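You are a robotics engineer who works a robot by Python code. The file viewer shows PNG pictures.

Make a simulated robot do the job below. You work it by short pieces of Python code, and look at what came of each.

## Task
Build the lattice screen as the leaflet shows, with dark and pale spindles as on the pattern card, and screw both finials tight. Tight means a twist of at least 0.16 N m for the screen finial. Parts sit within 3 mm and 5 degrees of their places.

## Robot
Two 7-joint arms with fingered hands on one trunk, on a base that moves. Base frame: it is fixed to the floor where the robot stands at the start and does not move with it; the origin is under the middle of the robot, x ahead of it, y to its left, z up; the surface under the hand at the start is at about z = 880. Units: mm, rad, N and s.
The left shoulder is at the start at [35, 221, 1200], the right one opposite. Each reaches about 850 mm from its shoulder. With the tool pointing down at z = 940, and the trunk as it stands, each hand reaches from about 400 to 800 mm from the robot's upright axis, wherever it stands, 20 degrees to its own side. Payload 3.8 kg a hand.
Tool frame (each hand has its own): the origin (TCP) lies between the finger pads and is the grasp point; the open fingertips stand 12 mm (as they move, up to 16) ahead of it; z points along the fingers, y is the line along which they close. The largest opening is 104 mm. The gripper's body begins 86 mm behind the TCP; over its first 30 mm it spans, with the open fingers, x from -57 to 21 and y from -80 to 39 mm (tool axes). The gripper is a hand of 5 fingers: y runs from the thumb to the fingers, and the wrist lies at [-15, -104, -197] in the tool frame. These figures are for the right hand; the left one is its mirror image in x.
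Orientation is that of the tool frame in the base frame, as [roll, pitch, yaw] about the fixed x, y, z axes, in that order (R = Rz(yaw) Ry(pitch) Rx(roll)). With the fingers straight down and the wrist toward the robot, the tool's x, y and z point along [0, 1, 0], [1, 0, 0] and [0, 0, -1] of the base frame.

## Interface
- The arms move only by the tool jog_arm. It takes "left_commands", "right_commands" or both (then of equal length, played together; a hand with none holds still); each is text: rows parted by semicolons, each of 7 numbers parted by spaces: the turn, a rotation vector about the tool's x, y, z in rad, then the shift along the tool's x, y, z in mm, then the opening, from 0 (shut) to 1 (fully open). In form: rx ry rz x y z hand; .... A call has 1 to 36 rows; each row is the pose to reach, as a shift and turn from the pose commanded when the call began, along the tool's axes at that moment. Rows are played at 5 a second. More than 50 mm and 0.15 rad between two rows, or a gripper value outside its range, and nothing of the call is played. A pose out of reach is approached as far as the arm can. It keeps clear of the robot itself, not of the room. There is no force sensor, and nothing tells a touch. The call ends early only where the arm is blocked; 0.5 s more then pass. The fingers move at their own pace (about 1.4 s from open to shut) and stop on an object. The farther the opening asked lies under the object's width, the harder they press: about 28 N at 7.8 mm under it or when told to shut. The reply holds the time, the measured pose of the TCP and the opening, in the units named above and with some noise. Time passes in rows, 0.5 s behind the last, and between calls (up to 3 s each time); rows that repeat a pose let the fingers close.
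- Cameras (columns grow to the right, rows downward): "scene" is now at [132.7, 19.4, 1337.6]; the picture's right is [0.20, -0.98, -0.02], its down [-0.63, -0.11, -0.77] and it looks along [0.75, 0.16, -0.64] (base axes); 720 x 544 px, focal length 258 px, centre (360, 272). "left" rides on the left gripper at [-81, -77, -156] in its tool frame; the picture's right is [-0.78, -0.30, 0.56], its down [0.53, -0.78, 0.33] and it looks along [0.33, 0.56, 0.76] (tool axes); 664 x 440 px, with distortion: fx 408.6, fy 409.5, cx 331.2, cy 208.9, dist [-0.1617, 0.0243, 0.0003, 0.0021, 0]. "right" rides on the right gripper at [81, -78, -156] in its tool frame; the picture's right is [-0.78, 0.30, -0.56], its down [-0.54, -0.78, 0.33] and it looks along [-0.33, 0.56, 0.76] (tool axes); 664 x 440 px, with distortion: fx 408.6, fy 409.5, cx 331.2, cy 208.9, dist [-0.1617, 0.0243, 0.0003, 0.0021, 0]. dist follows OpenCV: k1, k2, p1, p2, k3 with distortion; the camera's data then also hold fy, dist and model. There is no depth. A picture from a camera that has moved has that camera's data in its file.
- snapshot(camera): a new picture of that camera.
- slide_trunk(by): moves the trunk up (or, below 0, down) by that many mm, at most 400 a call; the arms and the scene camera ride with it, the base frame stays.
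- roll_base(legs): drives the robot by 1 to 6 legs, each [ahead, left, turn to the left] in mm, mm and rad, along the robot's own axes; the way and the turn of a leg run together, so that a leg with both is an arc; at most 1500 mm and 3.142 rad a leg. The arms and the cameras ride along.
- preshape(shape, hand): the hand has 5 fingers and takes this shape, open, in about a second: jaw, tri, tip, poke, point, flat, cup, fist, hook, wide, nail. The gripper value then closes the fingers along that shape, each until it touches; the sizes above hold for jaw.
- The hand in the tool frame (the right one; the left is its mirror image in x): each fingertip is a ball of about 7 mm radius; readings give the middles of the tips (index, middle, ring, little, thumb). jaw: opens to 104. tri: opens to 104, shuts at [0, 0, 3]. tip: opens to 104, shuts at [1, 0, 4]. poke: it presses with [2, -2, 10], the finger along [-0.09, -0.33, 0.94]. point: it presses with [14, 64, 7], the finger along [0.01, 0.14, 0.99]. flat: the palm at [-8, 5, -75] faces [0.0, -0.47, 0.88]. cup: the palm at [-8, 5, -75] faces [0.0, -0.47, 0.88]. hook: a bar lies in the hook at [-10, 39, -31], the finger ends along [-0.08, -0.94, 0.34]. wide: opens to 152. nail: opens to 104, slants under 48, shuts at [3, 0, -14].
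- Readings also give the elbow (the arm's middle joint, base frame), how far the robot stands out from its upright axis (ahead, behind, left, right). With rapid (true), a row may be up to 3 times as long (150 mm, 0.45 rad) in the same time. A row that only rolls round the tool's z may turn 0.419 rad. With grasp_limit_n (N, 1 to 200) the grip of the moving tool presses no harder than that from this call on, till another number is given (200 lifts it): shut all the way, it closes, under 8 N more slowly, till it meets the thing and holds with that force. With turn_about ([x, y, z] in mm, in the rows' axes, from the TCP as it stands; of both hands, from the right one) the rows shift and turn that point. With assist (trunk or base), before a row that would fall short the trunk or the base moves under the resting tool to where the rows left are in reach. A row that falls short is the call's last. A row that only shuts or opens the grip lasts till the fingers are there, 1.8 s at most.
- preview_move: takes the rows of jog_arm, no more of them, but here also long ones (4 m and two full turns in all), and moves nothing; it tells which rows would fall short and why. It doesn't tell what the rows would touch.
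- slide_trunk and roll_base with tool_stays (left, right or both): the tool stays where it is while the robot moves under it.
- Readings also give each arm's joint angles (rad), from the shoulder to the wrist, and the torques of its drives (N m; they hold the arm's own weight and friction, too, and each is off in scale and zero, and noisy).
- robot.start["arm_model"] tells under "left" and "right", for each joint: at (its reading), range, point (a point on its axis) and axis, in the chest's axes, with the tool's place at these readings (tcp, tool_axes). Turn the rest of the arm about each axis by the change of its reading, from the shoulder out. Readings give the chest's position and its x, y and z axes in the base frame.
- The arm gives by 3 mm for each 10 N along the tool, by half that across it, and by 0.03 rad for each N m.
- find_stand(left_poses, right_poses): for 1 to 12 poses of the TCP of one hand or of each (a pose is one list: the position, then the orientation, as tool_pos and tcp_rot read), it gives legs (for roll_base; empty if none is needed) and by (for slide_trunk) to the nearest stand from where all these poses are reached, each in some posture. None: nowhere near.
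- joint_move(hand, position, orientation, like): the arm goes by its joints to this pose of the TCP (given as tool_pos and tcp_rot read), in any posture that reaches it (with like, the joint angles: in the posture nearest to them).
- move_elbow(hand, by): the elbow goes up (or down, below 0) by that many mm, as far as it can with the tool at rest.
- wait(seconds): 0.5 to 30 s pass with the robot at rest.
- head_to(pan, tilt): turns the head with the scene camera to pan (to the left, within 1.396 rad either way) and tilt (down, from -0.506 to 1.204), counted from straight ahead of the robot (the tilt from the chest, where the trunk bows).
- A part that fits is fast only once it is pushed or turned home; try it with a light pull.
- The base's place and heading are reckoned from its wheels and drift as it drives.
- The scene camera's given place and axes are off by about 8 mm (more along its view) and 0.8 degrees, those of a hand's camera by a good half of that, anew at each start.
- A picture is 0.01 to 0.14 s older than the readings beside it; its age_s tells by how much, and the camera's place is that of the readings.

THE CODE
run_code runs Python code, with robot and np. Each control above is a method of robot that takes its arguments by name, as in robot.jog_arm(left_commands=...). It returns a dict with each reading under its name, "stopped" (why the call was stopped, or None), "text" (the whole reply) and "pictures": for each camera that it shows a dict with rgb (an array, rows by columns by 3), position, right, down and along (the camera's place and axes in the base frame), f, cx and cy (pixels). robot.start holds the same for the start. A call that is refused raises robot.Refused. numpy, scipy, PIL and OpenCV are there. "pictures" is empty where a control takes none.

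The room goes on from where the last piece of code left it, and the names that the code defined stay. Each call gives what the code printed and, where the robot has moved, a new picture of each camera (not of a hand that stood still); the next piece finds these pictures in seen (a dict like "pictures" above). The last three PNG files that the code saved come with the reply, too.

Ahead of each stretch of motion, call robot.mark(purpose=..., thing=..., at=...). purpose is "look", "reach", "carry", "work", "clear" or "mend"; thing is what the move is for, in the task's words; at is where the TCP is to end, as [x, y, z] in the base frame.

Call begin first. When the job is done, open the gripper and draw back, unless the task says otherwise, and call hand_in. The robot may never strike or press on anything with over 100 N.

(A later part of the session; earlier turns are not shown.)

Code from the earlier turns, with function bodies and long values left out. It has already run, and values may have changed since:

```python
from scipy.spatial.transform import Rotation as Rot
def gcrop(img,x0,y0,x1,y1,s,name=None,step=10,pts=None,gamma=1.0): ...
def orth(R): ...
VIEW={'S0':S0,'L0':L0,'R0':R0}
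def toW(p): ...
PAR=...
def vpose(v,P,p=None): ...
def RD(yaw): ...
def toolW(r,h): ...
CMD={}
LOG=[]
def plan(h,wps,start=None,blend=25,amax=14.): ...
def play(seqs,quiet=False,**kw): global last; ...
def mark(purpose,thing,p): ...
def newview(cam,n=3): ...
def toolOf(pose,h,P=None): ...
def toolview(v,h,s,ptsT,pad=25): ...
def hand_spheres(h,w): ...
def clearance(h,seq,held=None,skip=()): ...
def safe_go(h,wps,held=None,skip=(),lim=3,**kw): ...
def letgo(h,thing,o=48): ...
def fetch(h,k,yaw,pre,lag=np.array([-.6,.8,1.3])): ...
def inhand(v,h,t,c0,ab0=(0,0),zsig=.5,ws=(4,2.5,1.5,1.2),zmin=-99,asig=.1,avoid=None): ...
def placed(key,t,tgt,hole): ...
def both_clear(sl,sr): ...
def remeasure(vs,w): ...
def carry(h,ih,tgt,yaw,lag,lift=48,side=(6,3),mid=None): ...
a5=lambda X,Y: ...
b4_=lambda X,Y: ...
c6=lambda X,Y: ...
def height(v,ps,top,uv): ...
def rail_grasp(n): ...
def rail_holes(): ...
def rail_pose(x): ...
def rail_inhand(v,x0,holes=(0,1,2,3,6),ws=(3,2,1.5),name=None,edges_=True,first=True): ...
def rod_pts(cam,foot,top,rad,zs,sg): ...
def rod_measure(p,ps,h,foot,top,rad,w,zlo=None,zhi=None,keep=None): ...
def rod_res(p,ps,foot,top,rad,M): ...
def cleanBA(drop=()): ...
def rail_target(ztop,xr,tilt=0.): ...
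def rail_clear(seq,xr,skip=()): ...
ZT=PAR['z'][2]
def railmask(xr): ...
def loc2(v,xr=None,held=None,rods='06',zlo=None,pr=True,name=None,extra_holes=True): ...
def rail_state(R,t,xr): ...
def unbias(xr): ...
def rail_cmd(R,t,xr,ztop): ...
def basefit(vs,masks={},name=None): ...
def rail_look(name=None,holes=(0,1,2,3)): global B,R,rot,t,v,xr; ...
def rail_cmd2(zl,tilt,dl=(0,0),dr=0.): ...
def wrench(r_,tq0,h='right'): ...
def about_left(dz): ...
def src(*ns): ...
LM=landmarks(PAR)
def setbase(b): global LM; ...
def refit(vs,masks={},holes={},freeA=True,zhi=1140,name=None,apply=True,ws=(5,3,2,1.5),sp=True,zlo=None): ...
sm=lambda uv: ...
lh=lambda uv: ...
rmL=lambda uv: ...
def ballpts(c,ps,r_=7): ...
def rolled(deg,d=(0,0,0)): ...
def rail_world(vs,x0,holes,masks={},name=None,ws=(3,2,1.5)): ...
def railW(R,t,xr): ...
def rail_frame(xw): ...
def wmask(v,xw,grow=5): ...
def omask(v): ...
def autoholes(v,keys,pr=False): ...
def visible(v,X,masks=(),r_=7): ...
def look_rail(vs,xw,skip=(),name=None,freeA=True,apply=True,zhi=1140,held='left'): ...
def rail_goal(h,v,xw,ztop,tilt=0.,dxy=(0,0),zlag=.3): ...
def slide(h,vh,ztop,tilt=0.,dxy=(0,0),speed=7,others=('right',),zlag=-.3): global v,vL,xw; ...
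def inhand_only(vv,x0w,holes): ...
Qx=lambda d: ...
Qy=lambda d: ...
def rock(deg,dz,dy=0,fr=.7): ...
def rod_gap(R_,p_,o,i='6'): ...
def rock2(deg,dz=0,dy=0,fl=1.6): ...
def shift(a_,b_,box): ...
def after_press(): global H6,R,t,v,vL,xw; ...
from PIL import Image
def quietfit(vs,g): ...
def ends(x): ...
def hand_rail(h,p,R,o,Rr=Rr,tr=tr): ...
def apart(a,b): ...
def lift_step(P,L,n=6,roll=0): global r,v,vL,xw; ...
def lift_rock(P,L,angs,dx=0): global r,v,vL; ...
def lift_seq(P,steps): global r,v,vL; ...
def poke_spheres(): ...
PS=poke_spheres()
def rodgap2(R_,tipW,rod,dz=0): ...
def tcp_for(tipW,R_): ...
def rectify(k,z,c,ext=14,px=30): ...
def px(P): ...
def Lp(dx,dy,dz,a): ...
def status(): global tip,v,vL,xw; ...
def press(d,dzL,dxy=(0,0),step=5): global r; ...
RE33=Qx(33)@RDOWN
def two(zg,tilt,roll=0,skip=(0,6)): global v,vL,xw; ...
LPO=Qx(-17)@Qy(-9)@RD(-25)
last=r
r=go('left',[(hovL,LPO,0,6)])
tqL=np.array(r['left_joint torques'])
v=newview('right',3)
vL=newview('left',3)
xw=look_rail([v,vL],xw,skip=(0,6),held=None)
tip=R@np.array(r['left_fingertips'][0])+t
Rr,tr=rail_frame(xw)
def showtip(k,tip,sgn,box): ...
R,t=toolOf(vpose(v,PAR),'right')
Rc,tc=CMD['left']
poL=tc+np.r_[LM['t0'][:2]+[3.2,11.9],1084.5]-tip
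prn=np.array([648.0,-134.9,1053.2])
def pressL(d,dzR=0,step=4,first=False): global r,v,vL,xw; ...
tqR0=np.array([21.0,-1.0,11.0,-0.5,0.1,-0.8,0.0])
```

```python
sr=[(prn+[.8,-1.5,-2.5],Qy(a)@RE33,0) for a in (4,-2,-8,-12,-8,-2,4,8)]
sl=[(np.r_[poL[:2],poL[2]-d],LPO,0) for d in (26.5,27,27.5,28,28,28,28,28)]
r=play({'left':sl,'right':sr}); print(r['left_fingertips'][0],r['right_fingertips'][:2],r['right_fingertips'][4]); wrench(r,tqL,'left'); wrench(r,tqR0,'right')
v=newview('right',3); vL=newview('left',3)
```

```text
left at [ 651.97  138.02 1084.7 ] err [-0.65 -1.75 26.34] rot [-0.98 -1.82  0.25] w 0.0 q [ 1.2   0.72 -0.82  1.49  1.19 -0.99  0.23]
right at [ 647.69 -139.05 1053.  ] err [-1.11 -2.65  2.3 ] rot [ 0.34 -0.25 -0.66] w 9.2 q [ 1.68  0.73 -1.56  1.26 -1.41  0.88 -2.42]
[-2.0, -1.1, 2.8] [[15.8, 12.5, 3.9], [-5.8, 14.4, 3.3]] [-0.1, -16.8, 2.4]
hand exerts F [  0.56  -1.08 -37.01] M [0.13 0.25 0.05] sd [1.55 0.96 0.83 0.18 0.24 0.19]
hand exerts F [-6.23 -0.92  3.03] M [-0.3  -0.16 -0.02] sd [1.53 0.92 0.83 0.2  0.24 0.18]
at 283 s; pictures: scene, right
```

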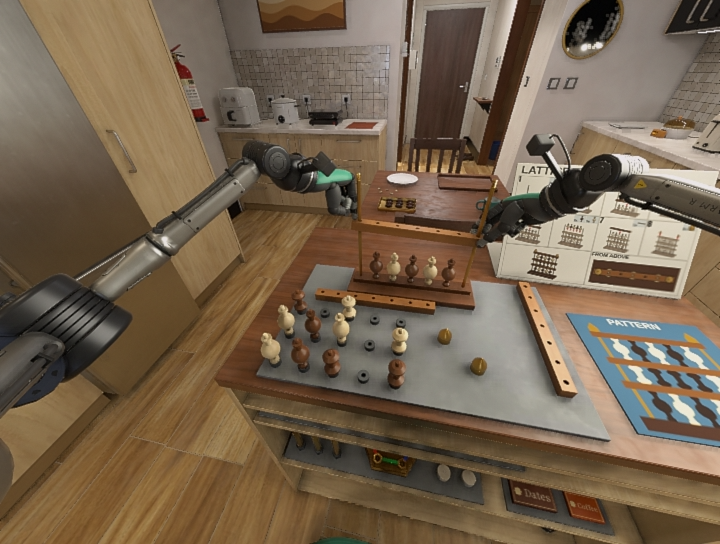

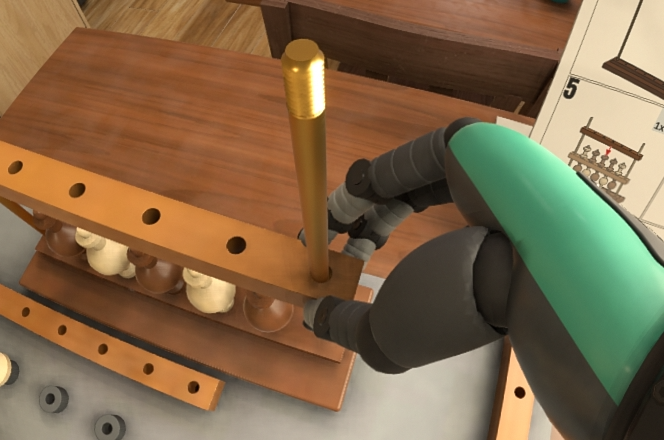

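```python
xw=look_rail([v,vL],xw,skip=(0,6),held=None); print(ends(xw)); Rr,tr=rail_frame(xw)
R,t=toolOf(vpose(v,PAR),'right'); print('right TCP in rail',(t-tr)@Rr)
tgt=tr+Rr@np.array([-119,0,7.5]); print(tgt)
pr1=CMD['right'][1].copy(); prn=tgt-np.array([0.0,0.3,-.6])
sr=[(pr1+[0,0,1.5],Qy(6)@RE33,44/104)]*3+[((pr1+prn)/2,Qy(4)@RE33,44/104),(prn,Qy(2)@RE33,44/104),(prn,Qy(2)@RE33,44/104)]+[(prn,Qy(2)@RE33,0)]*4
sl=[(np.r_[poL[:2],poL[2]-d],LPO,0) for d in (18,12)]
r=play({'left':sl,'right':sr}); print(r['left_fingertips'][0],r['right_fingertips'][:2],r['right_fingertips'][4]); wrench(r,tqL,'left'); wrench(r,tqR0,'right'); tqR1=np.array(r['right_joint torques'])
v=newview('right',3); vL=newview('left',3)
xw=look_rail([v,vL],xw,skip=(0,6),held=None); print(ends(xw)); Rr,tr=rail_frame(xw)
for h,vv in (('left',vL),('right',v)):
    R,t=toolOf(vpose(vv,PAR),h); print('  ',h,'tips in rail',((np.array(r[h+'_fingertips'])[[0,1,4]]@R.T+t-tr)@Rr).round(1).tolist(),'TCP',((t-tr)@Rr).round(1))
```

```text
base [646.42  -3.41] -90.33 change [-0.85 -0.45] -0.13 sd [0.62 0.58] 0.07 | A [578.41  80.34] -90.17
   R84 [-0.02  0.05 -0.06] [0.09 0.57 0.41] [('0', 19, 0.08), ('6', 15, 0.16)]
   L71 [ 0.04 -0.02  0.  ] [-0.43 -0.15  0.1 ] [('0', 67, 0.12), ('6', 29, 0.08)]
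   holes {'R84': (['A2', 'A3', 'A4', 'A5', 'A6'], [2, 3, 4, 5]), 'L71': (['A4', 'A5'], [1, 2, 3, 4])}
['R84', 'L71'] rail top [ 647.09   -4.1  1068.75] rot [3.66 3.88 0.12] sd [0.03 0.04 0.05] [0.05 0.13 0.04] 
   mouths: left [  -0.68    0.32 -124.42] right [  -0.69    0.84 -140.65] hole px [ 0.1 -0.1  0.1 -0.1  0.1 -0.1  0.2 -0.1 -0.3  0.1 -0.2 -0.  -0.1 -0.   0.  -0.1]
   right tool [ 648.24 -137.92 1051.87] -cmd [-0.56 -1.52  1.17] rot-cmd [ 0.22 -0.45 -0.6 ]
   left tool [ 651.95  137.99 1084.92] -cmd [-0.67 -1.78 26.56] rot-cmd [-0.95 -2.04  0.29]
top z L 1076.9 R 1060.6 tilt 3.66 roll 3.88 yaw 0.12 centre [647.09  -4.1 ]
right TCP in rail [-134.62    2.49    8.21]
[ 645.89 -122.38 1053.73]
left at [ 648.23  138.6  1083.9 ] err [-4.39 -1.17  9.54] rot [-0.35 -0.63  0.2 ] w 0.0 q [ 1.22  0.71 -0.82  1.48  1.19 -1.02  0.24]
right at [ 644.98 -124.62 1055.6 ] err [-0.91 -1.94  1.27] rot [ 0.2  -0.01 -0.21] w 17.8 q [ 1.68  0.78 -1.58  1.39 -1.52  0.77 -2.33]
[-2.2, 1.4, 2.2] [[9.9, 17.5, 4.1], [-7.8, 18.2, 3.2]] [0.2, -14.3, 2.6]
hand exerts F [  2.87  -1.55 -15.74] M [0.05 0.02 0.15] sd [1.52 0.95 0.84 0.18 0.24 0.19]
hand exerts F [-0.77 -0.09  1.18] M [-0.1  -0.16 -0.12] sd [1.61 1.   0.82 0.19 0.23 0.19]
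base [646.44  -3.14] -90.37 change [0.02 0.27] -0.04 sd [0.61 0.6 ] 0.07 | A [578.24  80.38] -90.11
   R85 [ 0.   -0.02 -0.  ] [-0.65 -0.06 -0.05] [('0', 39, 0.07)]
   L72 [ 0.04  0.   -0.01] [ 0.38 -0.52  0.19] [('0', 68, 0.12), ('6', 48, 0.08)]
   holes {'R85': (['A2', 'A3', 'A4', 'A5', 'A6'], [2, 3, 4, 5]), 'L72': (['A3', 'A4', 'A5'], [1, 2, 3, 4])}
['R85', 'L72'] rail top [ 647.38   -4.08 1068.75] rot [3.54 4.02 0.14] sd [0.03 0.04 0.05] [0.07 0.13 0.05] 
   mouths: left [  -0.49    0.05 -124.7 ] right [  -0.42    0.53 -140.37] hole px [ 0.2 -0.1  0.1 -0.1 -0.1 -0.1  0.1 -0.2  0.1 -0.1 -0.1 -0.  -0.2  0.  -0.1  0. ]
   right tool [ 644.93 -123.59 1054.57] -cmd [-0.95 -0.91  0.24] rot-cmd [ 0.19 -0.13 -0.24]
   left tool [ 649.45  139.02 1085.31] -cmd [-3.16 -0.75 10.95] rot-cmd [-0.44 -0.77  0.29]
top z L 1076.6 R 1060.9 tilt 3.54 roll 4.02 yaw 0.14 centre [647.38  -4.08]
   left tips in rail [[140.7, 1.4, -6.8], [170.1, -10.5, -47.0], [154.5, -14.1, -45.7]] TCP [143.9   0.6  -7.8]
   right tips in rail [[-109.5, 16.2, 4.9], [-125.4, 17.2, 12.9], [-118.7, -15.4, 9.6]] TCP [-120.2   -1.2    6.9]
at 287 s; pictures: scene, right
```

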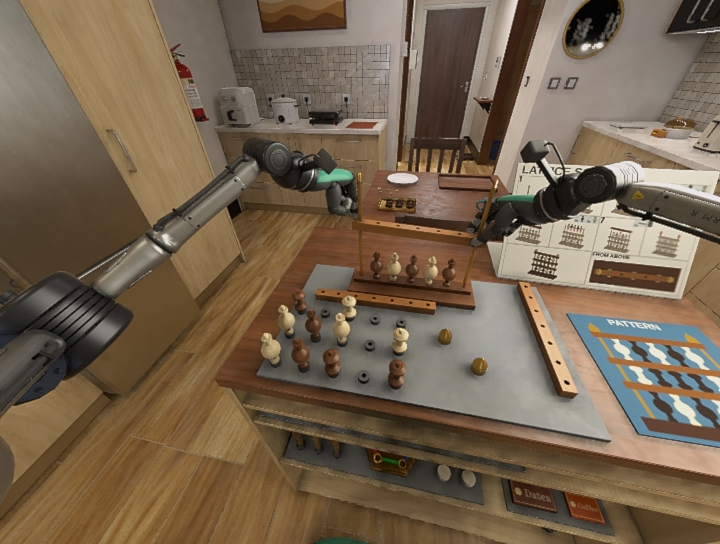

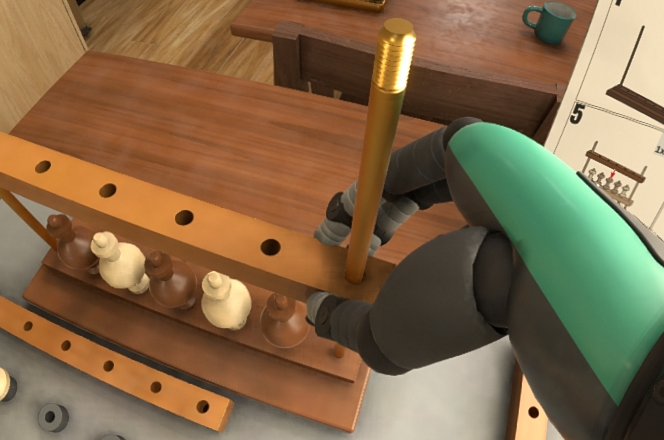

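```python
def pulse(peak,base=28,dy=-3.3,dz=-2.5):
    global r,v,vL
    ds=(16,21,base-3,base,peak,8,8)
    sl=[(np.r_[poL[:2]+[-1,-.3],poL[2]-d],LPO,0) for d in ds]
    sr=[(prn+[.3,dy*u,dz*u],Qy(2+3*u)@RE33,0) for u in (.4,.8,1)]
    r=play({'left':sl,'right':sr}); print(r['left_fingertips'][0],r['right_fingertips'][:2],r['right_fingertips'][4]); wrench(r,tqL,'left'); wrench(r,tqR1,'right')
    v=newview('right',3); vL=newview('left',3)
pulse(44)
```

```text
left at [ 648.87  138.89 1085.7 ] err [-2.74 -0.58  7.34] rot [-0.43 -0.4   0.11] w 0.0 q [ 1.22  0.7  -0.81  1.49  1.19 -1.03  0.24]
right at [ 644.76 -124.64 1055.7 ] err [-1.43  1.34  3.87] rot [ 0.31 -0.18  0.02] w 18.0 q [ 1.68  0.75 -1.57  1.34 -1.46  0.83 -2.37]
[-0.8, 4.6, 3.6] [[8.8, 17.9, 4.3], [-7.8, 18.2, 3.2]] [-0.1, -15.0, 3.4]
hand exerts F [  2.74  -0.48 -10.08] M [0.17 0.19 0.04] sd [1.51 0.95 0.84 0.18 0.24 0.19]
hand exerts F [-1.87 -5.41 -2.89] M [ 0.3  -0.03  0.03] sd [1.56 0.97 0.83 0.19 0.23 0.19]
at 289 s; pictures: scene
```

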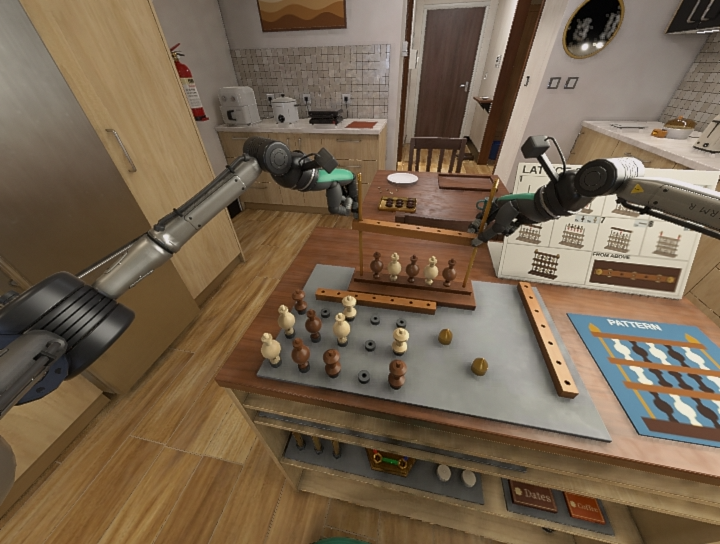

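```python
xw=look_rail([v,vL],xw,skip=(0,6),held=None); print(ends(xw)); Rr,tr=rail_frame(xw)
R,t=toolOf(vpose(vL,PAR),'left'); tip=R@np.array(r['left_fingertips'][0])+t; print('tip in rail',(tip-tr)@Rr)
showtip(vL,tip,1,(270,215,420,345))
```

```text
base [646.3   -4.19] -90.48 change [-0.14 -1.05] -0.11 sd [0.62 0.6 ] 0.07 | A [578.24  79.53] -90.14
   R86 [-0.    0.01 -0.02] [-0.51  0.16  0.46] [('0', 33, 0.08)]
   L73 [ 0.01 -0.01  0.02] [0.45 0.03 0.41] [('0', 67, 0.12), ('6', 55, 0.1)]
   holes {'R86': (['A2', 'A3', 'A4', 'A5', 'A6'], [2, 3, 4, 5]), 'L73': (['A3', 'A4', 'A5'], [1, 2, 3, 4])}
['R86', 'L73'] rail top [ 647.27   -4.95 1068.94] rot [3.65 3.74 0.25] sd [0.04 0.05 0.06] [0.07 0.13 0.04] 
   mouths: left [  -0.62    0.25 -124.27] right [  -0.04    0.76 -140.43] hole px [ 0.1  0.2  0.2  0.2  0.2  0.2  0.1  0.1 -0.2 -0.1 -0.4 -0.  -0.5  0.  -0.5  0. ]
   right tool [ 644.55 -124.35 1055.38] -cmd [-1.63  1.63  3.54] rot-cmd [ 0.24 -0.26  0.03]
   left tool [ 649.    137.64 1085.07] -cmd [-2.61 -1.83  6.71] rot-cmd [-0.37 -0.49  0.2 ]
top z L 1077.0 R 1060.9 tilt 3.65 roll 3.74 yaw 0.25 centre [647.27  -4.95]
tip in rail [139.83   4.9   -5.65]
at 289 s; pictures: a.png
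```

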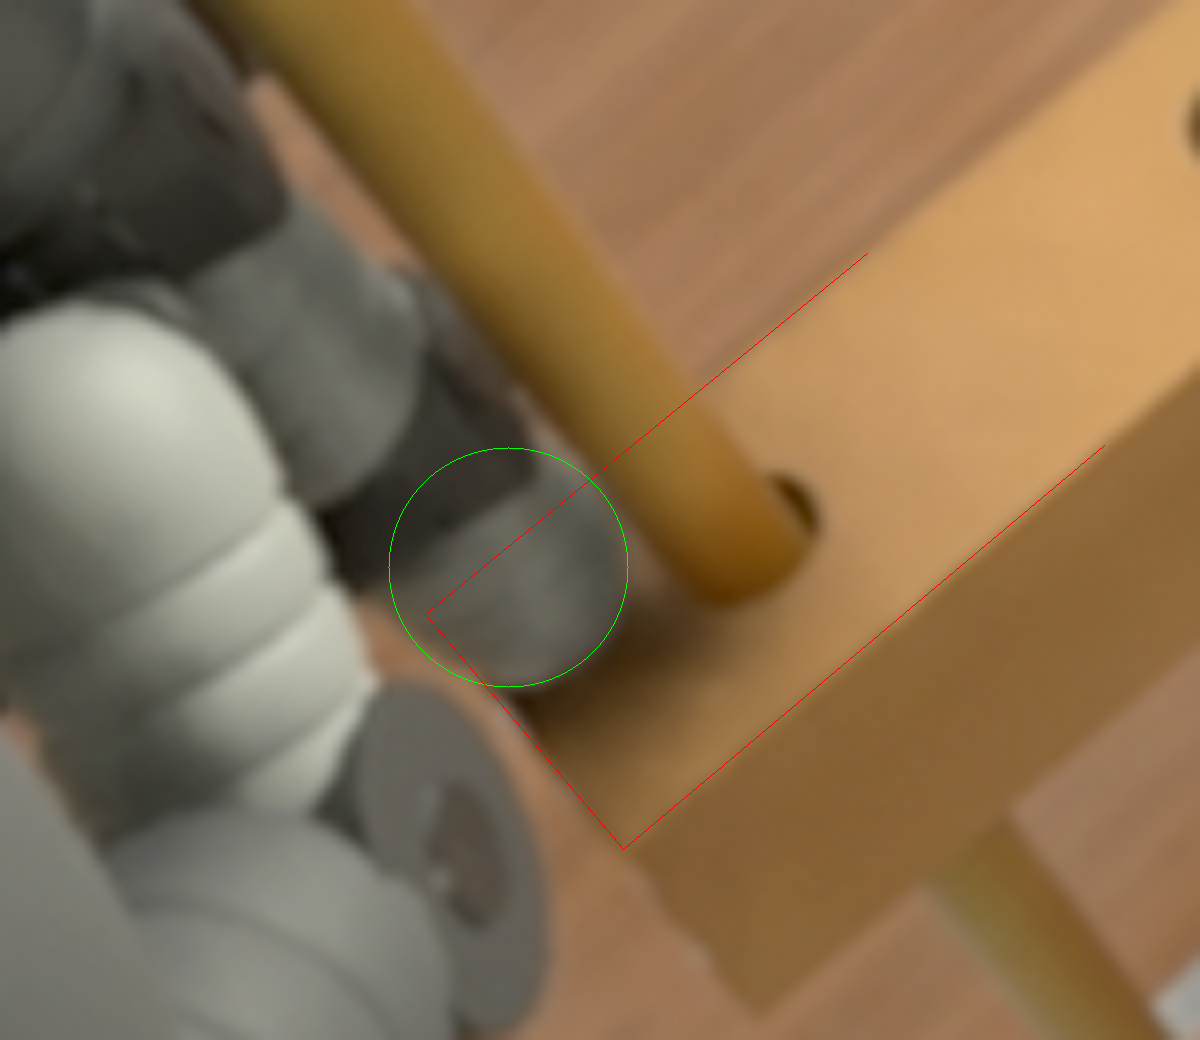

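```python
def rodgapL(R_,tipW,rod,dz=0):
    S=PS*[-1,1,1,1]; t_=tipW-R_@np.array([-2.3,.8,3.2]); X=S[:,:3]@R_.T+t_-[0,0,dz]
    d=np.hypot(np.linalg.norm(X[:,:2]-rod[:2],axis=1),np.maximum(X[:,2]-ZT,0))-4-S[:,3]; k=np.argsort(d)[:3]
    return [(S[j,:3].round(0).tolist(),d[j].round(1).item()) for j in k]
rod=LM['t0']; print(rod, 'now',rodgapL(LPO,tip,rod))
for tx,py,yw in [(17,-9,25),(17,-13,10),(19,-13,10),(17,-15,5),(16,-15,0),(19,-16,10)]:
    Rk=Qx(-tx)@Qy(py)@RD(-yw); f=Rk@np.array([-6.7,22.2,-88.2]); f/=np.linalg.norm(f)
    print((tx,py,yw),f.round(2),rodgapL(Rk,np.r_[rod[:2]+[-4.5,11.3],1084.],rod,40))
```

```text
[ 647.37  123.73 1181.38] now [([-2.0, 1.0, 3.0], 1.1), ([-3.0, 4.0, -2.0], 1.8), ([-3.0, 7.0, -7.0], 2.6)]
(17, -9, 25) [0.04 0.13 0.99] [([-4.0, 10.0, -12.0], -0.5), ([-4.0, 10.0, -12.0], -0.5), ([-4.0, 14.0, -20.0], -0.5)]
(17, -13, 10) [0.   0.18 0.98] [([-3.0, 4.0, -2.0], 1.1), ([-2.0, 1.0, 3.0], 1.2), ([-3.0, 7.0, -7.0], 1.3)]
(19, -13, 10) [0.   0.22 0.98] [([-2.0, 1.0, 3.0], 1.2), ([-3.0, 4.0, -2.0], 1.3), ([-3.0, 7.0, -7.0], 1.7)]
(17, -15, 5) [-0.02  0.2   0.98] [([-2.0, 1.0, 3.0], 1.2), ([-3.0, 4.0, -2.0], 1.4), ([-3.0, 7.0, -7.0], 1.8)]
(16, -15, 0) [-0.02  0.2   0.98] [([-2.0, 1.0, 3.0], 1.2), ([-3.0, 4.0, -2.0], 1.5), ([-3.0, 7.0, -7.0], 2.1)]
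(19, -16, 10) [-0.05  0.21  0.98] [([-2.0, 1.0, 3.0], 1.2), ([-3.0, 4.0, -2.0], 1.4), ([-3.0, 7.0, -7.0], 1.8)]
at 289 s; pictures: none, as the robot has not moved
```

```python
LPO2=Qx(-17)@Qy(-13)@RD(-10); biasL=np.array([-.5,-.9,-.7])
tw=np.r_[rod[:2]+[-4.2,12.3],1084.3]; tk=np.array([-1.8,2,3.2]); p2=tw-biasL-LPO2@tk
Rc,tc=CMD['left']; print(tc,p2)
sl=[(np.r_[tc[:2]+[-1,0],poL[2]],LPO,0),(np.r_[tc[:2]+[-1.5,1],poL[2]+3],LPO,0)]
sl+=plan('left',[(p2+[0,0,3],LPO2,0,25)],start=(LPO,sl[-1][0],0))
sr=[(prn+[.3,-3.3,-2.5],Qy(a)@RE33,0) for a in (3,0,-3,-5)]
r=play({'left':sl,'right':sr}); tqL=np.array(r['left_joint torques']); wrench(r,tqR1,'right')
v=newview('right',3); vL=newview('left',3)
xw=look_rail([v,vL],xw,skip=(0,6),held=None); print(ends(xw)); Rr,tr=rail_frame(xw)
R,t=toolOf(vpose(vL,PAR),'left'); tip=R@np.array(r['left_fingertips'][0])+t; print(r['left_fingertips'][0],'tip in rail',(tip-tr)@Rr,'tip-rod',tip-LM['t0'])
showtip(vL,tip,1,(270,215,420,345))
```

```text
[ 651.61  139.47 1078.36] [ 641.33  139.76 1087.01]
left at [ 640.08  139.7  1088.3 ] err [-1.26 -0.06 -1.71] rot [ 0.13 -0.02  0.25] w 0.0 q [ 1.19  0.73 -0.83  1.65  0.91 -1.1   0.68]
right at [ 643.11 -124.75 1055.6 ] err [-3.08  1.23  3.77] rot [0.06 0.5  0.39] w 17.2 q [ 1.69  0.83 -1.62  1.49 -1.61  0.65 -2.29]
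hand exerts F [ 4.78 -1.39 -5.16] M [ 0.07 -0.11 -0.08] sd [1.73 1.08 0.83 0.18 0.22 0.21]
base [646.62  -4.45] -90.45 change [ 0.32 -0.26] 0.03 sd [0.63 0.6 ] 0.09 | A [578.49  79.31] -90.12
   R87 [-0.02 -0.01 -0.04] [-0.47  0.38 -0.39] [('0', 45, 0.09), ('6', 23, 0.32)]
   L74 [ 0.04  0.   -0.02] [-0.18 -0.91  0.08] [('0', 68, 0.12)]
   holes {'R87': (['A2', 'A3', 'A4', 'A5', 'A6'], [2, 3, 4, 5]), 'L74': (['A4', 'A5'], [1, 2, 3])}
['R87', 'L74'] rail top [ 647.17   -5.12 1068.52] rot [3.65 1.04 0.1 ] sd [0.05 0.05 0.08] [0.11 0.13 0.07] 
   mouths: left [   0.05    0.35 -124.69] right [   0.33    0.87 -140.94] hole px [ 0.1  0.3  0.1  0.3  0.1  0.1  0.  -0.1 -0.2 -0.2 -0.2 -0.1 -0.4 -0.1]
   right tool [ 644.74 -125.3  1054.44] -cmd [-1.45  0.68  2.61] rot-cmd [0.01 0.38 0.28]
   left tool [ 640.96  137.78 1089.02] -cmd [-0.38 -1.97 -0.98] rot-cmd [ 0.05 -0.13  0.31]
top z L 1076.6 R 1060.4 tilt 3.65 roll 1.04 yaw 0.10 centre [647.17  -5.12]
[-2.4, -0.7, 2.8] tip in rail [140.72  -7.77  -9.24] tip-rod [ -7.1   11.3  -94.55]
at 292 s; pictures: scene, right, left, a.png
```

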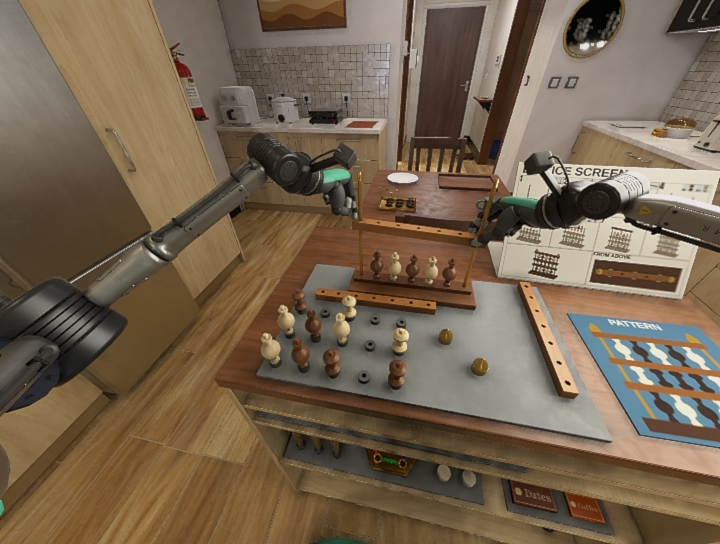

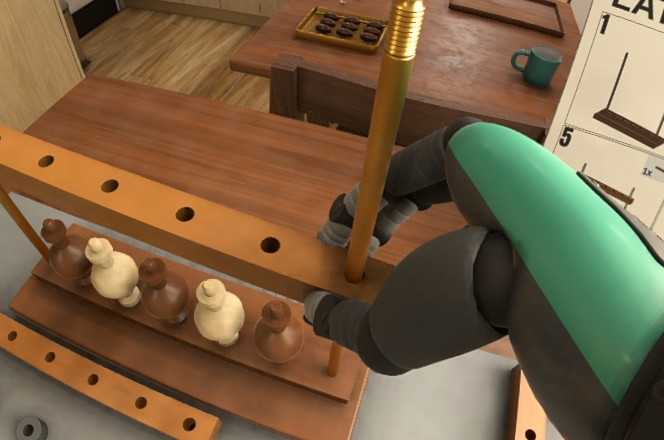

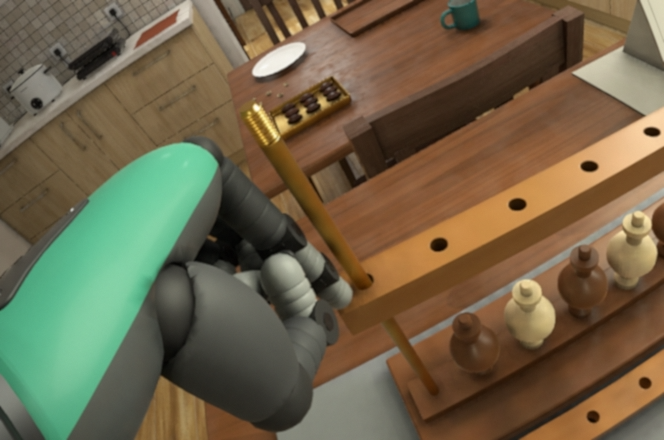

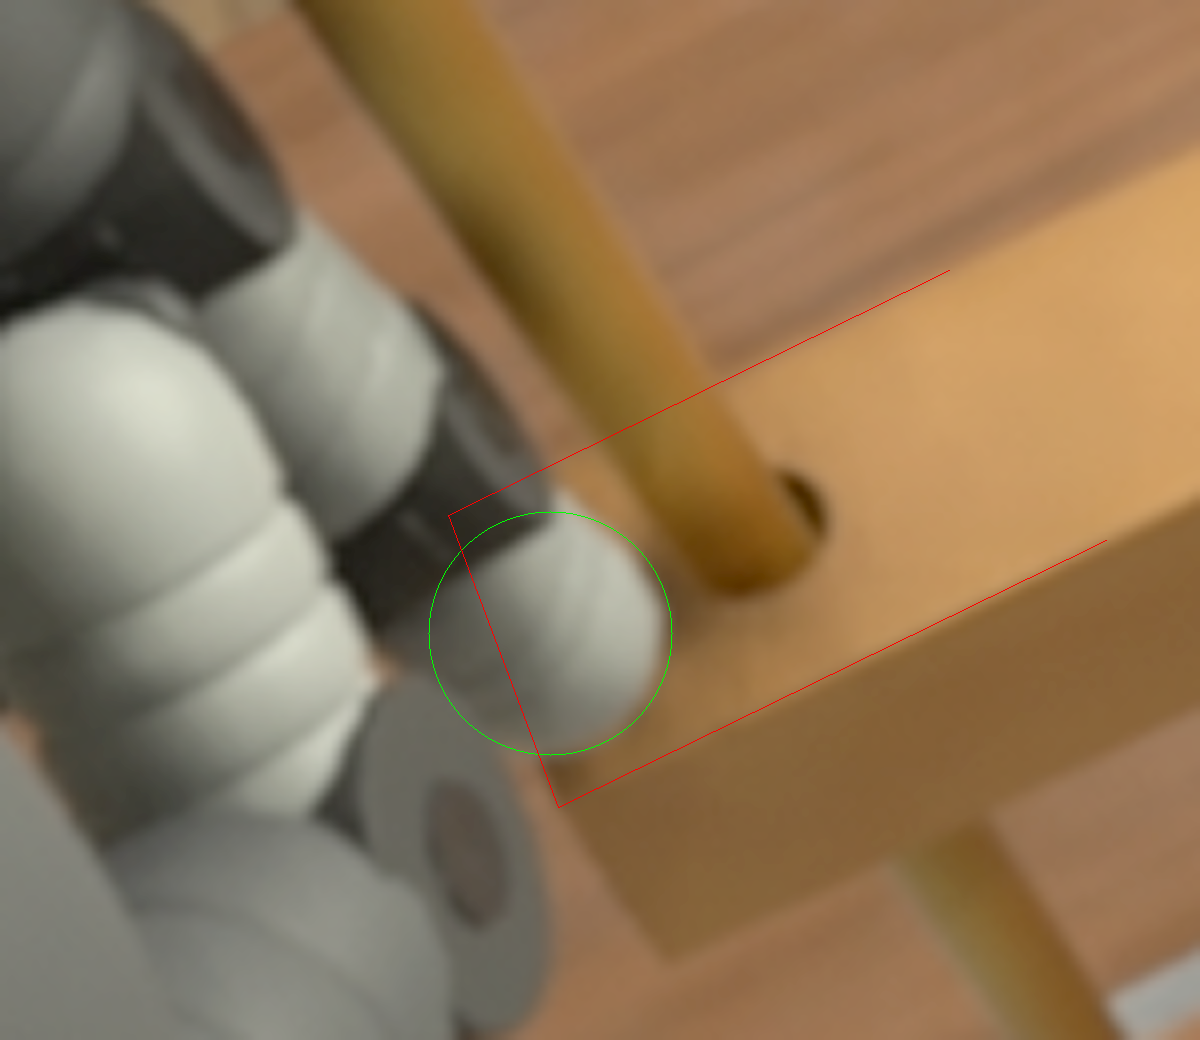

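```python
Rc,tc=CMD['left']; poL=tc+[2.5,-1.0,-2.7]; LPO=LPO2
prb=prn+[-1.2,-3.3,-2.5]
sl=[(poL+[0,0,2],LPO,0)]+[(poL-[0,0,d],LPO,0) for d in (1,5,10,14,18,21,23,24)]
sr=[(prb,Qy(a)@RE33,0) for a in (-5,-5,-5,-6,-7,-8,-9,-10,-10)]
r=play({'left':sl,'right':sr}); print(r['left_fingertips'][0],r['right_fingertips'][:2],r['right_fingertips'][4]); wrench(r,tqL,'left'); wrench(r,tqR1,'right')
v=newview('right',3); vL=newview('left',3)
```

```text
left at [ 640.85  138.65 1086.3 ] err [-2.98 -0.11 22.99] rot [-0.5  -1.87  0.12] w 0.0 q [ 1.19  0.75 -0.85  1.66  0.9  -1.04  0.7 ]
right at [ 642.5  -126.34 1054.5 ] err [-2.19 -0.36  2.67] rot [ 0.1   0.62 -0.16] w 17.6 q [ 1.69  0.87 -1.64  1.56 -1.75  0.56 -2.19]
[-2.1, 1.1, 3.3] [[8.8, 20.6, 3.9], [-8.6, 18.0, 3.7]] [1.5, -13.8, 1.5]
hand exerts F [  0.53  -0.42 -31.15] M [-0.04  0.03  0.15] sd [1.59 1.02 0.84 0.17 0.25 0.19]
hand exerts F [-1.84 -3.24 -1.83] M [ 0.19 -0.29 -0.1 ] sd [1.87 1.16 0.84 0.17 0.22 0.22]
at 293 s; pictures: scene, right, left
```

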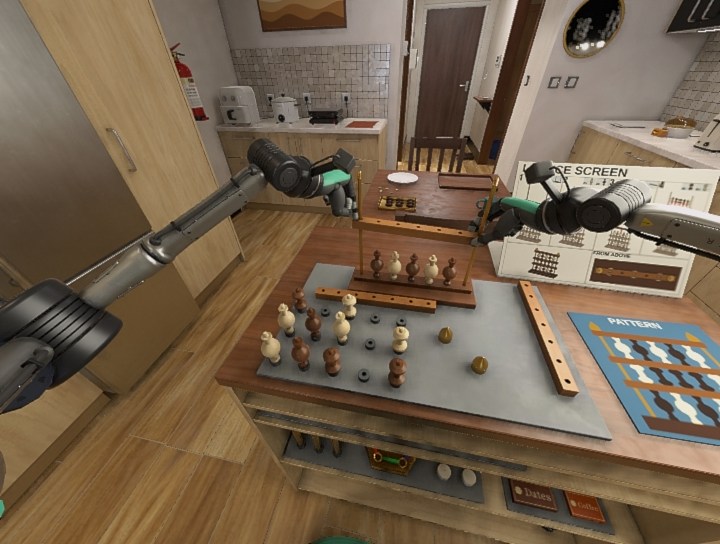

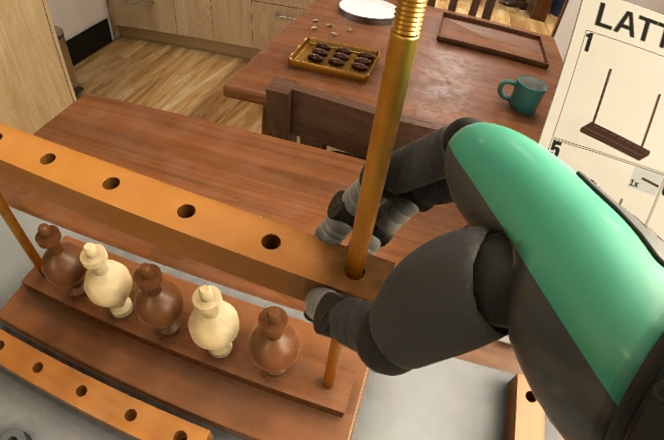

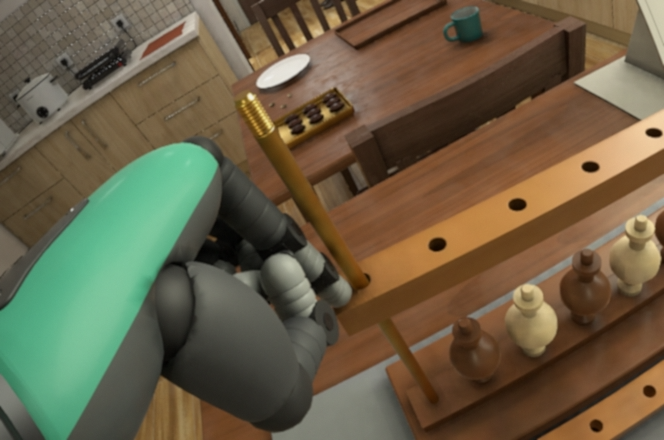

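```python
xw=look_rail([v,vL],np.r_[xw[:3],xw[3],0,xw[5]],skip=(0,6),held=None); print(ends(xw)); Rr,tr=rail_frame(xw)
R,t=toolOf(vpose(vL,PAR),'left'); tip=R@np.array(r['left_fingertips'][0])+t; print('tip in rail',(tip-tr)@Rr)
R,t=toolOf(vpose(v,PAR),'right'); print('right tips in rail',((np.array(r['right_fingertips'])[[0,1,4]]@R.T+t-tr)@Rr).round(1).tolist())
showtip(vL,tip,1,(270,215,420,345))
```

```text
base [646.36  -4.11] -90.53 change [-0.26  0.35] -0.08 sd [0.62 0.58] 0.09 | A [578.43  79.81] -90.15
   R88 [-0.01  0.02 -0.02] [-0.08 -0.02 -0.18] [('0', 46, 0.08), ('6', 36, 0.19)]
   L75 [ 0.01  0.01 -0.02] [-0.   -0.25  0.02] [('0', 64, 0.12)]
   holes {'R88': (['A3', 'A4', 'A5'], [2, 3, 4, 5]), 'L75': (['A4', 'A5'], [1, 2, 3])}
['R88', 'L75'] rail top [ 646.59   -4.85 1068.96] rot [ 3.58 -0.22 -0.14] sd [0.06 0.05 0.07] [0.11 0.14 0.08] 
   mouths: left [   0.61    0.25 -124.4 ] right [   0.01    0.76 -140.36] hole px [ 0.   0.2  0.2  0.1  0.   0.1  0.2  0.  -0.2  0.  -0.2 -0.1 -0.3 -0.2]
   right tool [ 642.64 -125.25 1054.38] -cmd [-2.05  0.73  2.55] rot-cmd [-0.07  0.5  -0.23]
   left tool [ 642.19  137.05 1085.95] -cmd [-1.64 -1.71 22.65] rot-cmd [-0.53 -1.96  0.2 ]
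top z L 1076.9 R 1061.0 tilt 3.58 roll -0.22 yaw -0.14 centre [646.59  -4.85]
tip in rail [139.44  -4.47  -6.14]
right tips in rail [[-111.2, 17.4, 2.8], [-126.5, 16.5, 11.5], [-119.3, -16.1, 9.8]]
at 293 s; pictures: a.png
```

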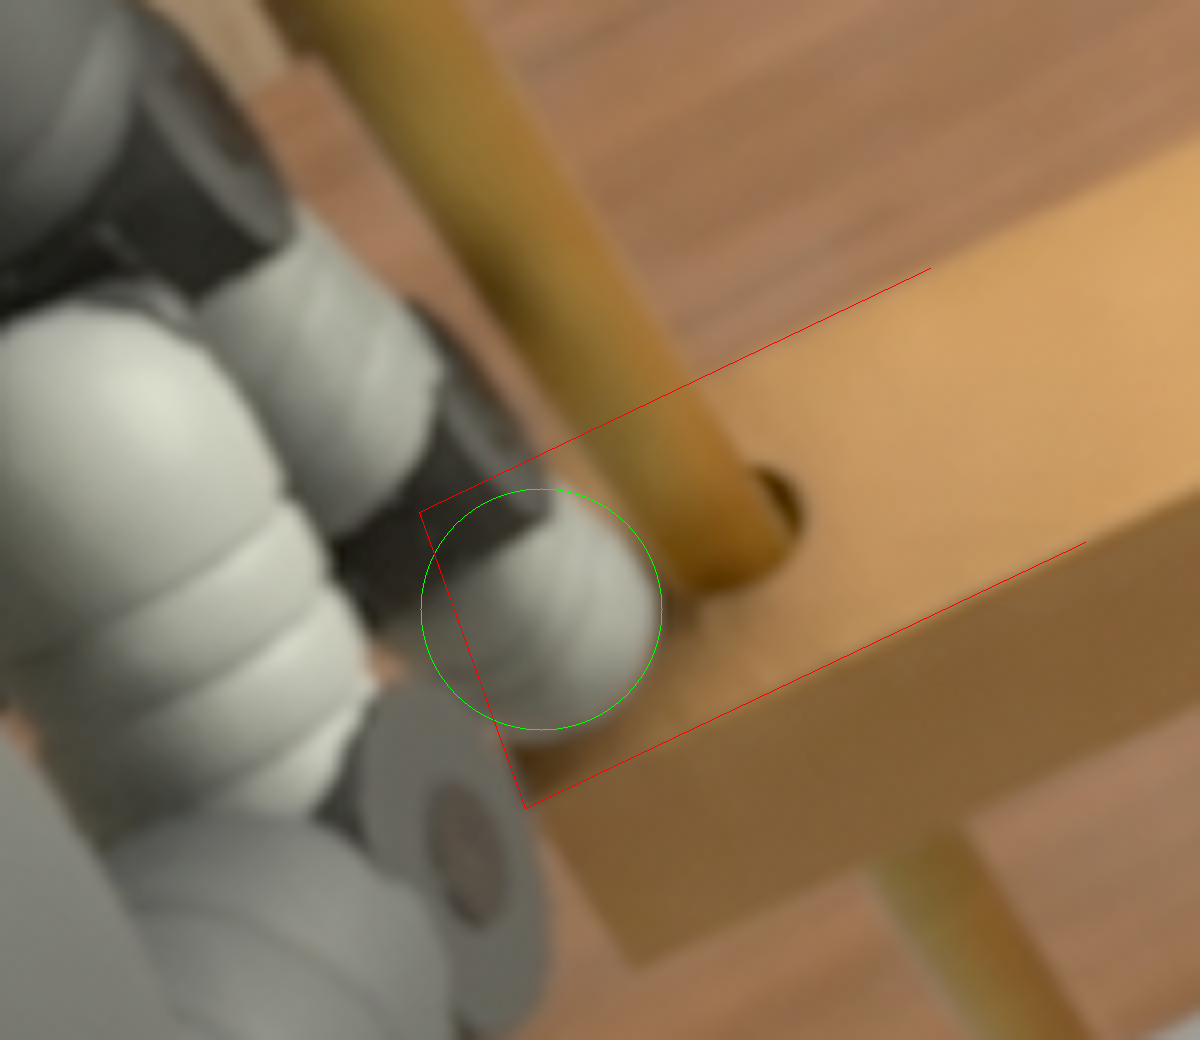

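```python
def pulse(peak,base,pre=()):
    global r,v,vL
    ds=tuple(pre)+(base-2,base,peak,6,6)
    sl=[(poL+[-.5,-.3,-d],LPO,0) for d in ds]
    sr=[(prb,Qy(a)@RE33,0) for a in rolls]
    r=play({'left':sl,'right':sr}); print(r['left_fingertips'][0],r['right_fingertips'][:2],r['right_fingertips'][4]); wrench(r,tqL,'left'); wrench(r,tqR1,'right')
    v=newview('right',3); vL=newview('left',3)
prb=prn+[-1.0,-5,-3]; rolls=(-6,-2,1)
pulse(54,31,pre=(25,27))
```

```text
left at [ 644.97  135.99 1084.9 ] err [ 1.64 -2.46  3.59] rot [-1.56 -3.7  -0.19] w 0.0 q [ 1.16  0.76 -0.83  1.68  0.88 -1.01  0.7 ]
right at [ 644.97 -125.47 1055.3 ] err [0.09 2.21 3.97] rot [ 0.   -0.44 -0.17] w 17.6 q [ 1.72  0.79 -1.63  1.42 -1.51  0.74 -2.33]
STOPPED stopped in row 6 (left hand): the arm was blocked; the commanded pose is now the measured one
clock: 295.0
left_tool_pos: [655.4, 215.0, 1084.9]
left_tcp_rot: [2.796, 0.268, 1.74]
left_grip_width: 0.0
left_shape: poke
left_fingertips: [[-2.1, 1.1, 3.3], [9.3, -4.5, -47.4], [24.8, -7.7, -55.3], [37.0, -9.3, -61.9], [-5.6, -2.9, -41.6]]
left_joint angles: [1.159, 0.763, -0.831, 1.679, 0.876, -1.011, 0.705]
left_joint torques: [11.95, 2.23, 5.03, 0.83, 0.01, -0.04, -0.29]
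left_elbow: [186.7, 319.0, 1109.0]
right_tool_pos: [749.1, -29.1, 1055.3]
right_tcp_rot: [-3.13, -0.576, 1.928]
right_grip_width: 17.6
right_shape: tri
right_fingertips: [[9.3, 17.1, 3.4], [-8.4, 16.8, 4.0], [-24.6, -4.7, -66.2], [-36.8, -6.1, -71.3], [0.1, -16.9, 3.2]]
right_joint angles: [1.724, 0.791, -1.63, 1.415, -1.508, 0.737, -2.328]
right_joint torques: [18.67, 3.92, 8.6, -1.79, -0.98, -0.26, -0.15]
right_elbow: [491.5, -433.0, 1213.6]
left joints allow a turn about the tool's z of: [1.92, -2.443]
right joints allow a turn about the tool's z of: [1.571, -0.349]
trunk travel left (down, up): [-276.0, 180.0]
robot x, y, heading: [102.0, -143.2, 0.358]
stands out: [702.0, 361.0, 488.0, 475.0]
chest position: [97.0, -146.0, 1203.8]
chest axes: [[0.9325, 0.3506, -0.0866], [-0.3519, 0.936, -0.0007], [0.0808, 0.0311, 0.9962]]
head pan, tilt: [0.201, 0.611]
stopped in row 6 (left hand): the arm was blocked; the commanded pose is now the measured one
Traceback (most recent call last):
  File "code192", line 9, in <module>
    pulse(54,31,pre=(25,27))
    ~~~~~^^^^^^^^^^^^^^^^^^^
  File "code192", line 6, in pulse
    r=play({'left':sl,'right':sr}); print(r['left_fingertips'][0],r['right_fingertips'][:2],r['right_fingertips'][4]); wrench(r,tqL,'left'); wrench(r,tqR1,'right')
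  File "code14", line 49, in play
    if r['stopped']: print(r['text']); raise RuntimeError('stopped')
                                       ^^^^^^^^^^^^^^^^^^^^^^^^^^^^^
RuntimeError: stopped
at 295 s; pictures: scene, right, left
```

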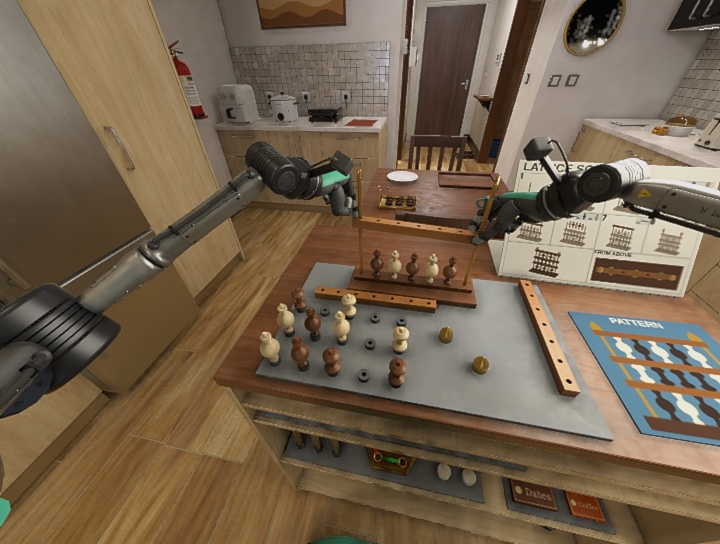

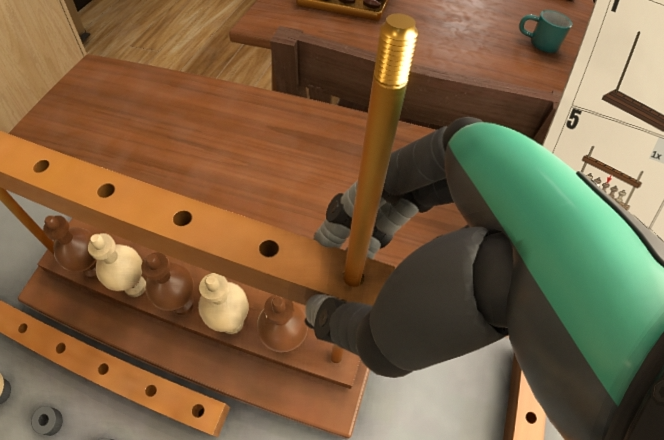

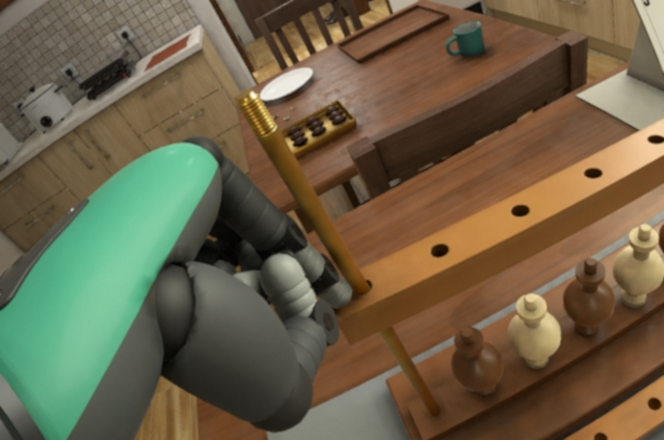

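```python
r=last; wrench(r,tqL,'left'); wrench(r,tqR1,'right')
R,t=toolW(r,'left'); CMD['left']=(orth(R),t-np.array([0,0,2.5])); print(CMD['left'][1])
r=play({'left':[(t+[-.5,.5,1.5],CMD['left'][0],0),(t+[-1.5,1.5,5],LPO,0)]})
R,t=toolW(r,'left'); Qlag=Rot.from_rotvec(np.radians([.1,.1,.25])).as_matrix(); CMD['left']=(orth(Qlag.T@R),t-np.array([-1.2,-.1,-1.0])); print(CMD['left'][1],np.degrees(Rot.from_matrix(CMD['left'][0]@LPO.T).as_rotvec()))
tqL=np.array(r['left_joint torques']); wrench(r,tqR1,'right')
v=newview('right',3); vL=newview('left',3)
xw=look_rail([v,vL],np.r_[xw[:3],xw[3],.02,xw[5]],skip=(0,6),held=None); print(ends(xw)); Rr,tr=rail_frame(xw)
R,t=toolOf(vpose(vL,PAR),'left'); tip=R@np.array(r['left_fingertips'][0])+t; print(r['left_fingertips'][0],'tip in rail',(tip-tr)@Rr)
R,t=toolOf(vpose(v,PAR),'right'); print('right tips in rail',((np.array(r['right_fingertips'])[[0,1,4]]@R.T+t-tr)@Rr).round(1).tolist())
showtip(vL,tip,1,(270,215,420,345))
```

```text
hand exerts F [-1.13  0.22 -5.94] M [-0.04 -0.15  0.04] sd [1.62 1.04 0.84 0.16 0.25 0.19]
hand exerts F [ 1.05 -5.08 -5.15] M [ 0.26 -0.23 -0.09] sd [1.63 1.01 0.82 0.19 0.23 0.2 ]
[ 644.97  135.99 1082.4 ]
left at [ 642.26  138.96 1090.4 ] err [-1.22  1.47  0.5 ] rot [0.45 0.49 0.05] w 0.0 q [ 1.21  0.73 -0.84  1.63  0.93 -1.11  0.67]
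[ 643.46  139.06 1091.4 ] [ 0.35  0.39 -0.2 ]
hand exerts F [ 4.3  -3.04 -5.86] M [0.17 0.01 0.12] sd [1.63 1.02 0.83 0.19 0.23 0.2 ]
base [646.59  -4.73] -90.5 change [ 0.23 -0.62] 0.03 sd [0.63 0.59] 0.09 | A [578.51  79.37] -90.15
   R89 [ 0.01 -0.   -0.03] [-0.35  0.29  0.7 ] [('0', 38, 0.08), ('6', 4, 0.22)]
   L76 [ 0.02  0.04 -0.  ] [ 0.31 -0.02  0.02] [('0', 68, 0.13)]
   holes {'R89': (['A2', 'A3', 'A4', 'A5', 'A6'], [2, 3, 4, 5]), 'L76': (['A4', 'A5'], [1, 2, 3])}
['R89', 'L76'] rail top [ 647.58   -5.36 1068.65] rot [3.72 2.99 0.22] sd [0.04 0.05 0.07] [0.1  0.14 0.06] 
   mouths: left [  -0.33    0.4  -124.41] right [   0.23    0.92 -140.9 ] hole px [ 0.2  0.1  0.2  0.   0.1 -0.1 -0.1 -0.2 -0.1 -0.1 -0.1 -0.1 -0.1  0. ]
   right tool [ 645.92 -125.44 1054.81] -cmd [1.03 2.24 3.48] rot-cmd [-0.02 -0.46 -0.27]
   left tool [ 643.56  138.52 1089.11] -cmd [ 0.1  -0.55 -2.29] rot-cmd [0.01 0.   0.3 ]
top z L 1076.9 R 1060.4 tilt 3.72 roll 2.99 yaw 0.22 centre [647.58  -5.36]
[-2.9, -2.4, 2.0] tip in rail [141.66  -7.77  -9.18]
right tips in rail [[-110.9, 16.4, 3.8], [-126.1, 16.6, 13.0], [-119.2, -16.4, 8.6]]
at 296 s; pictures: scene, left, a.png
```

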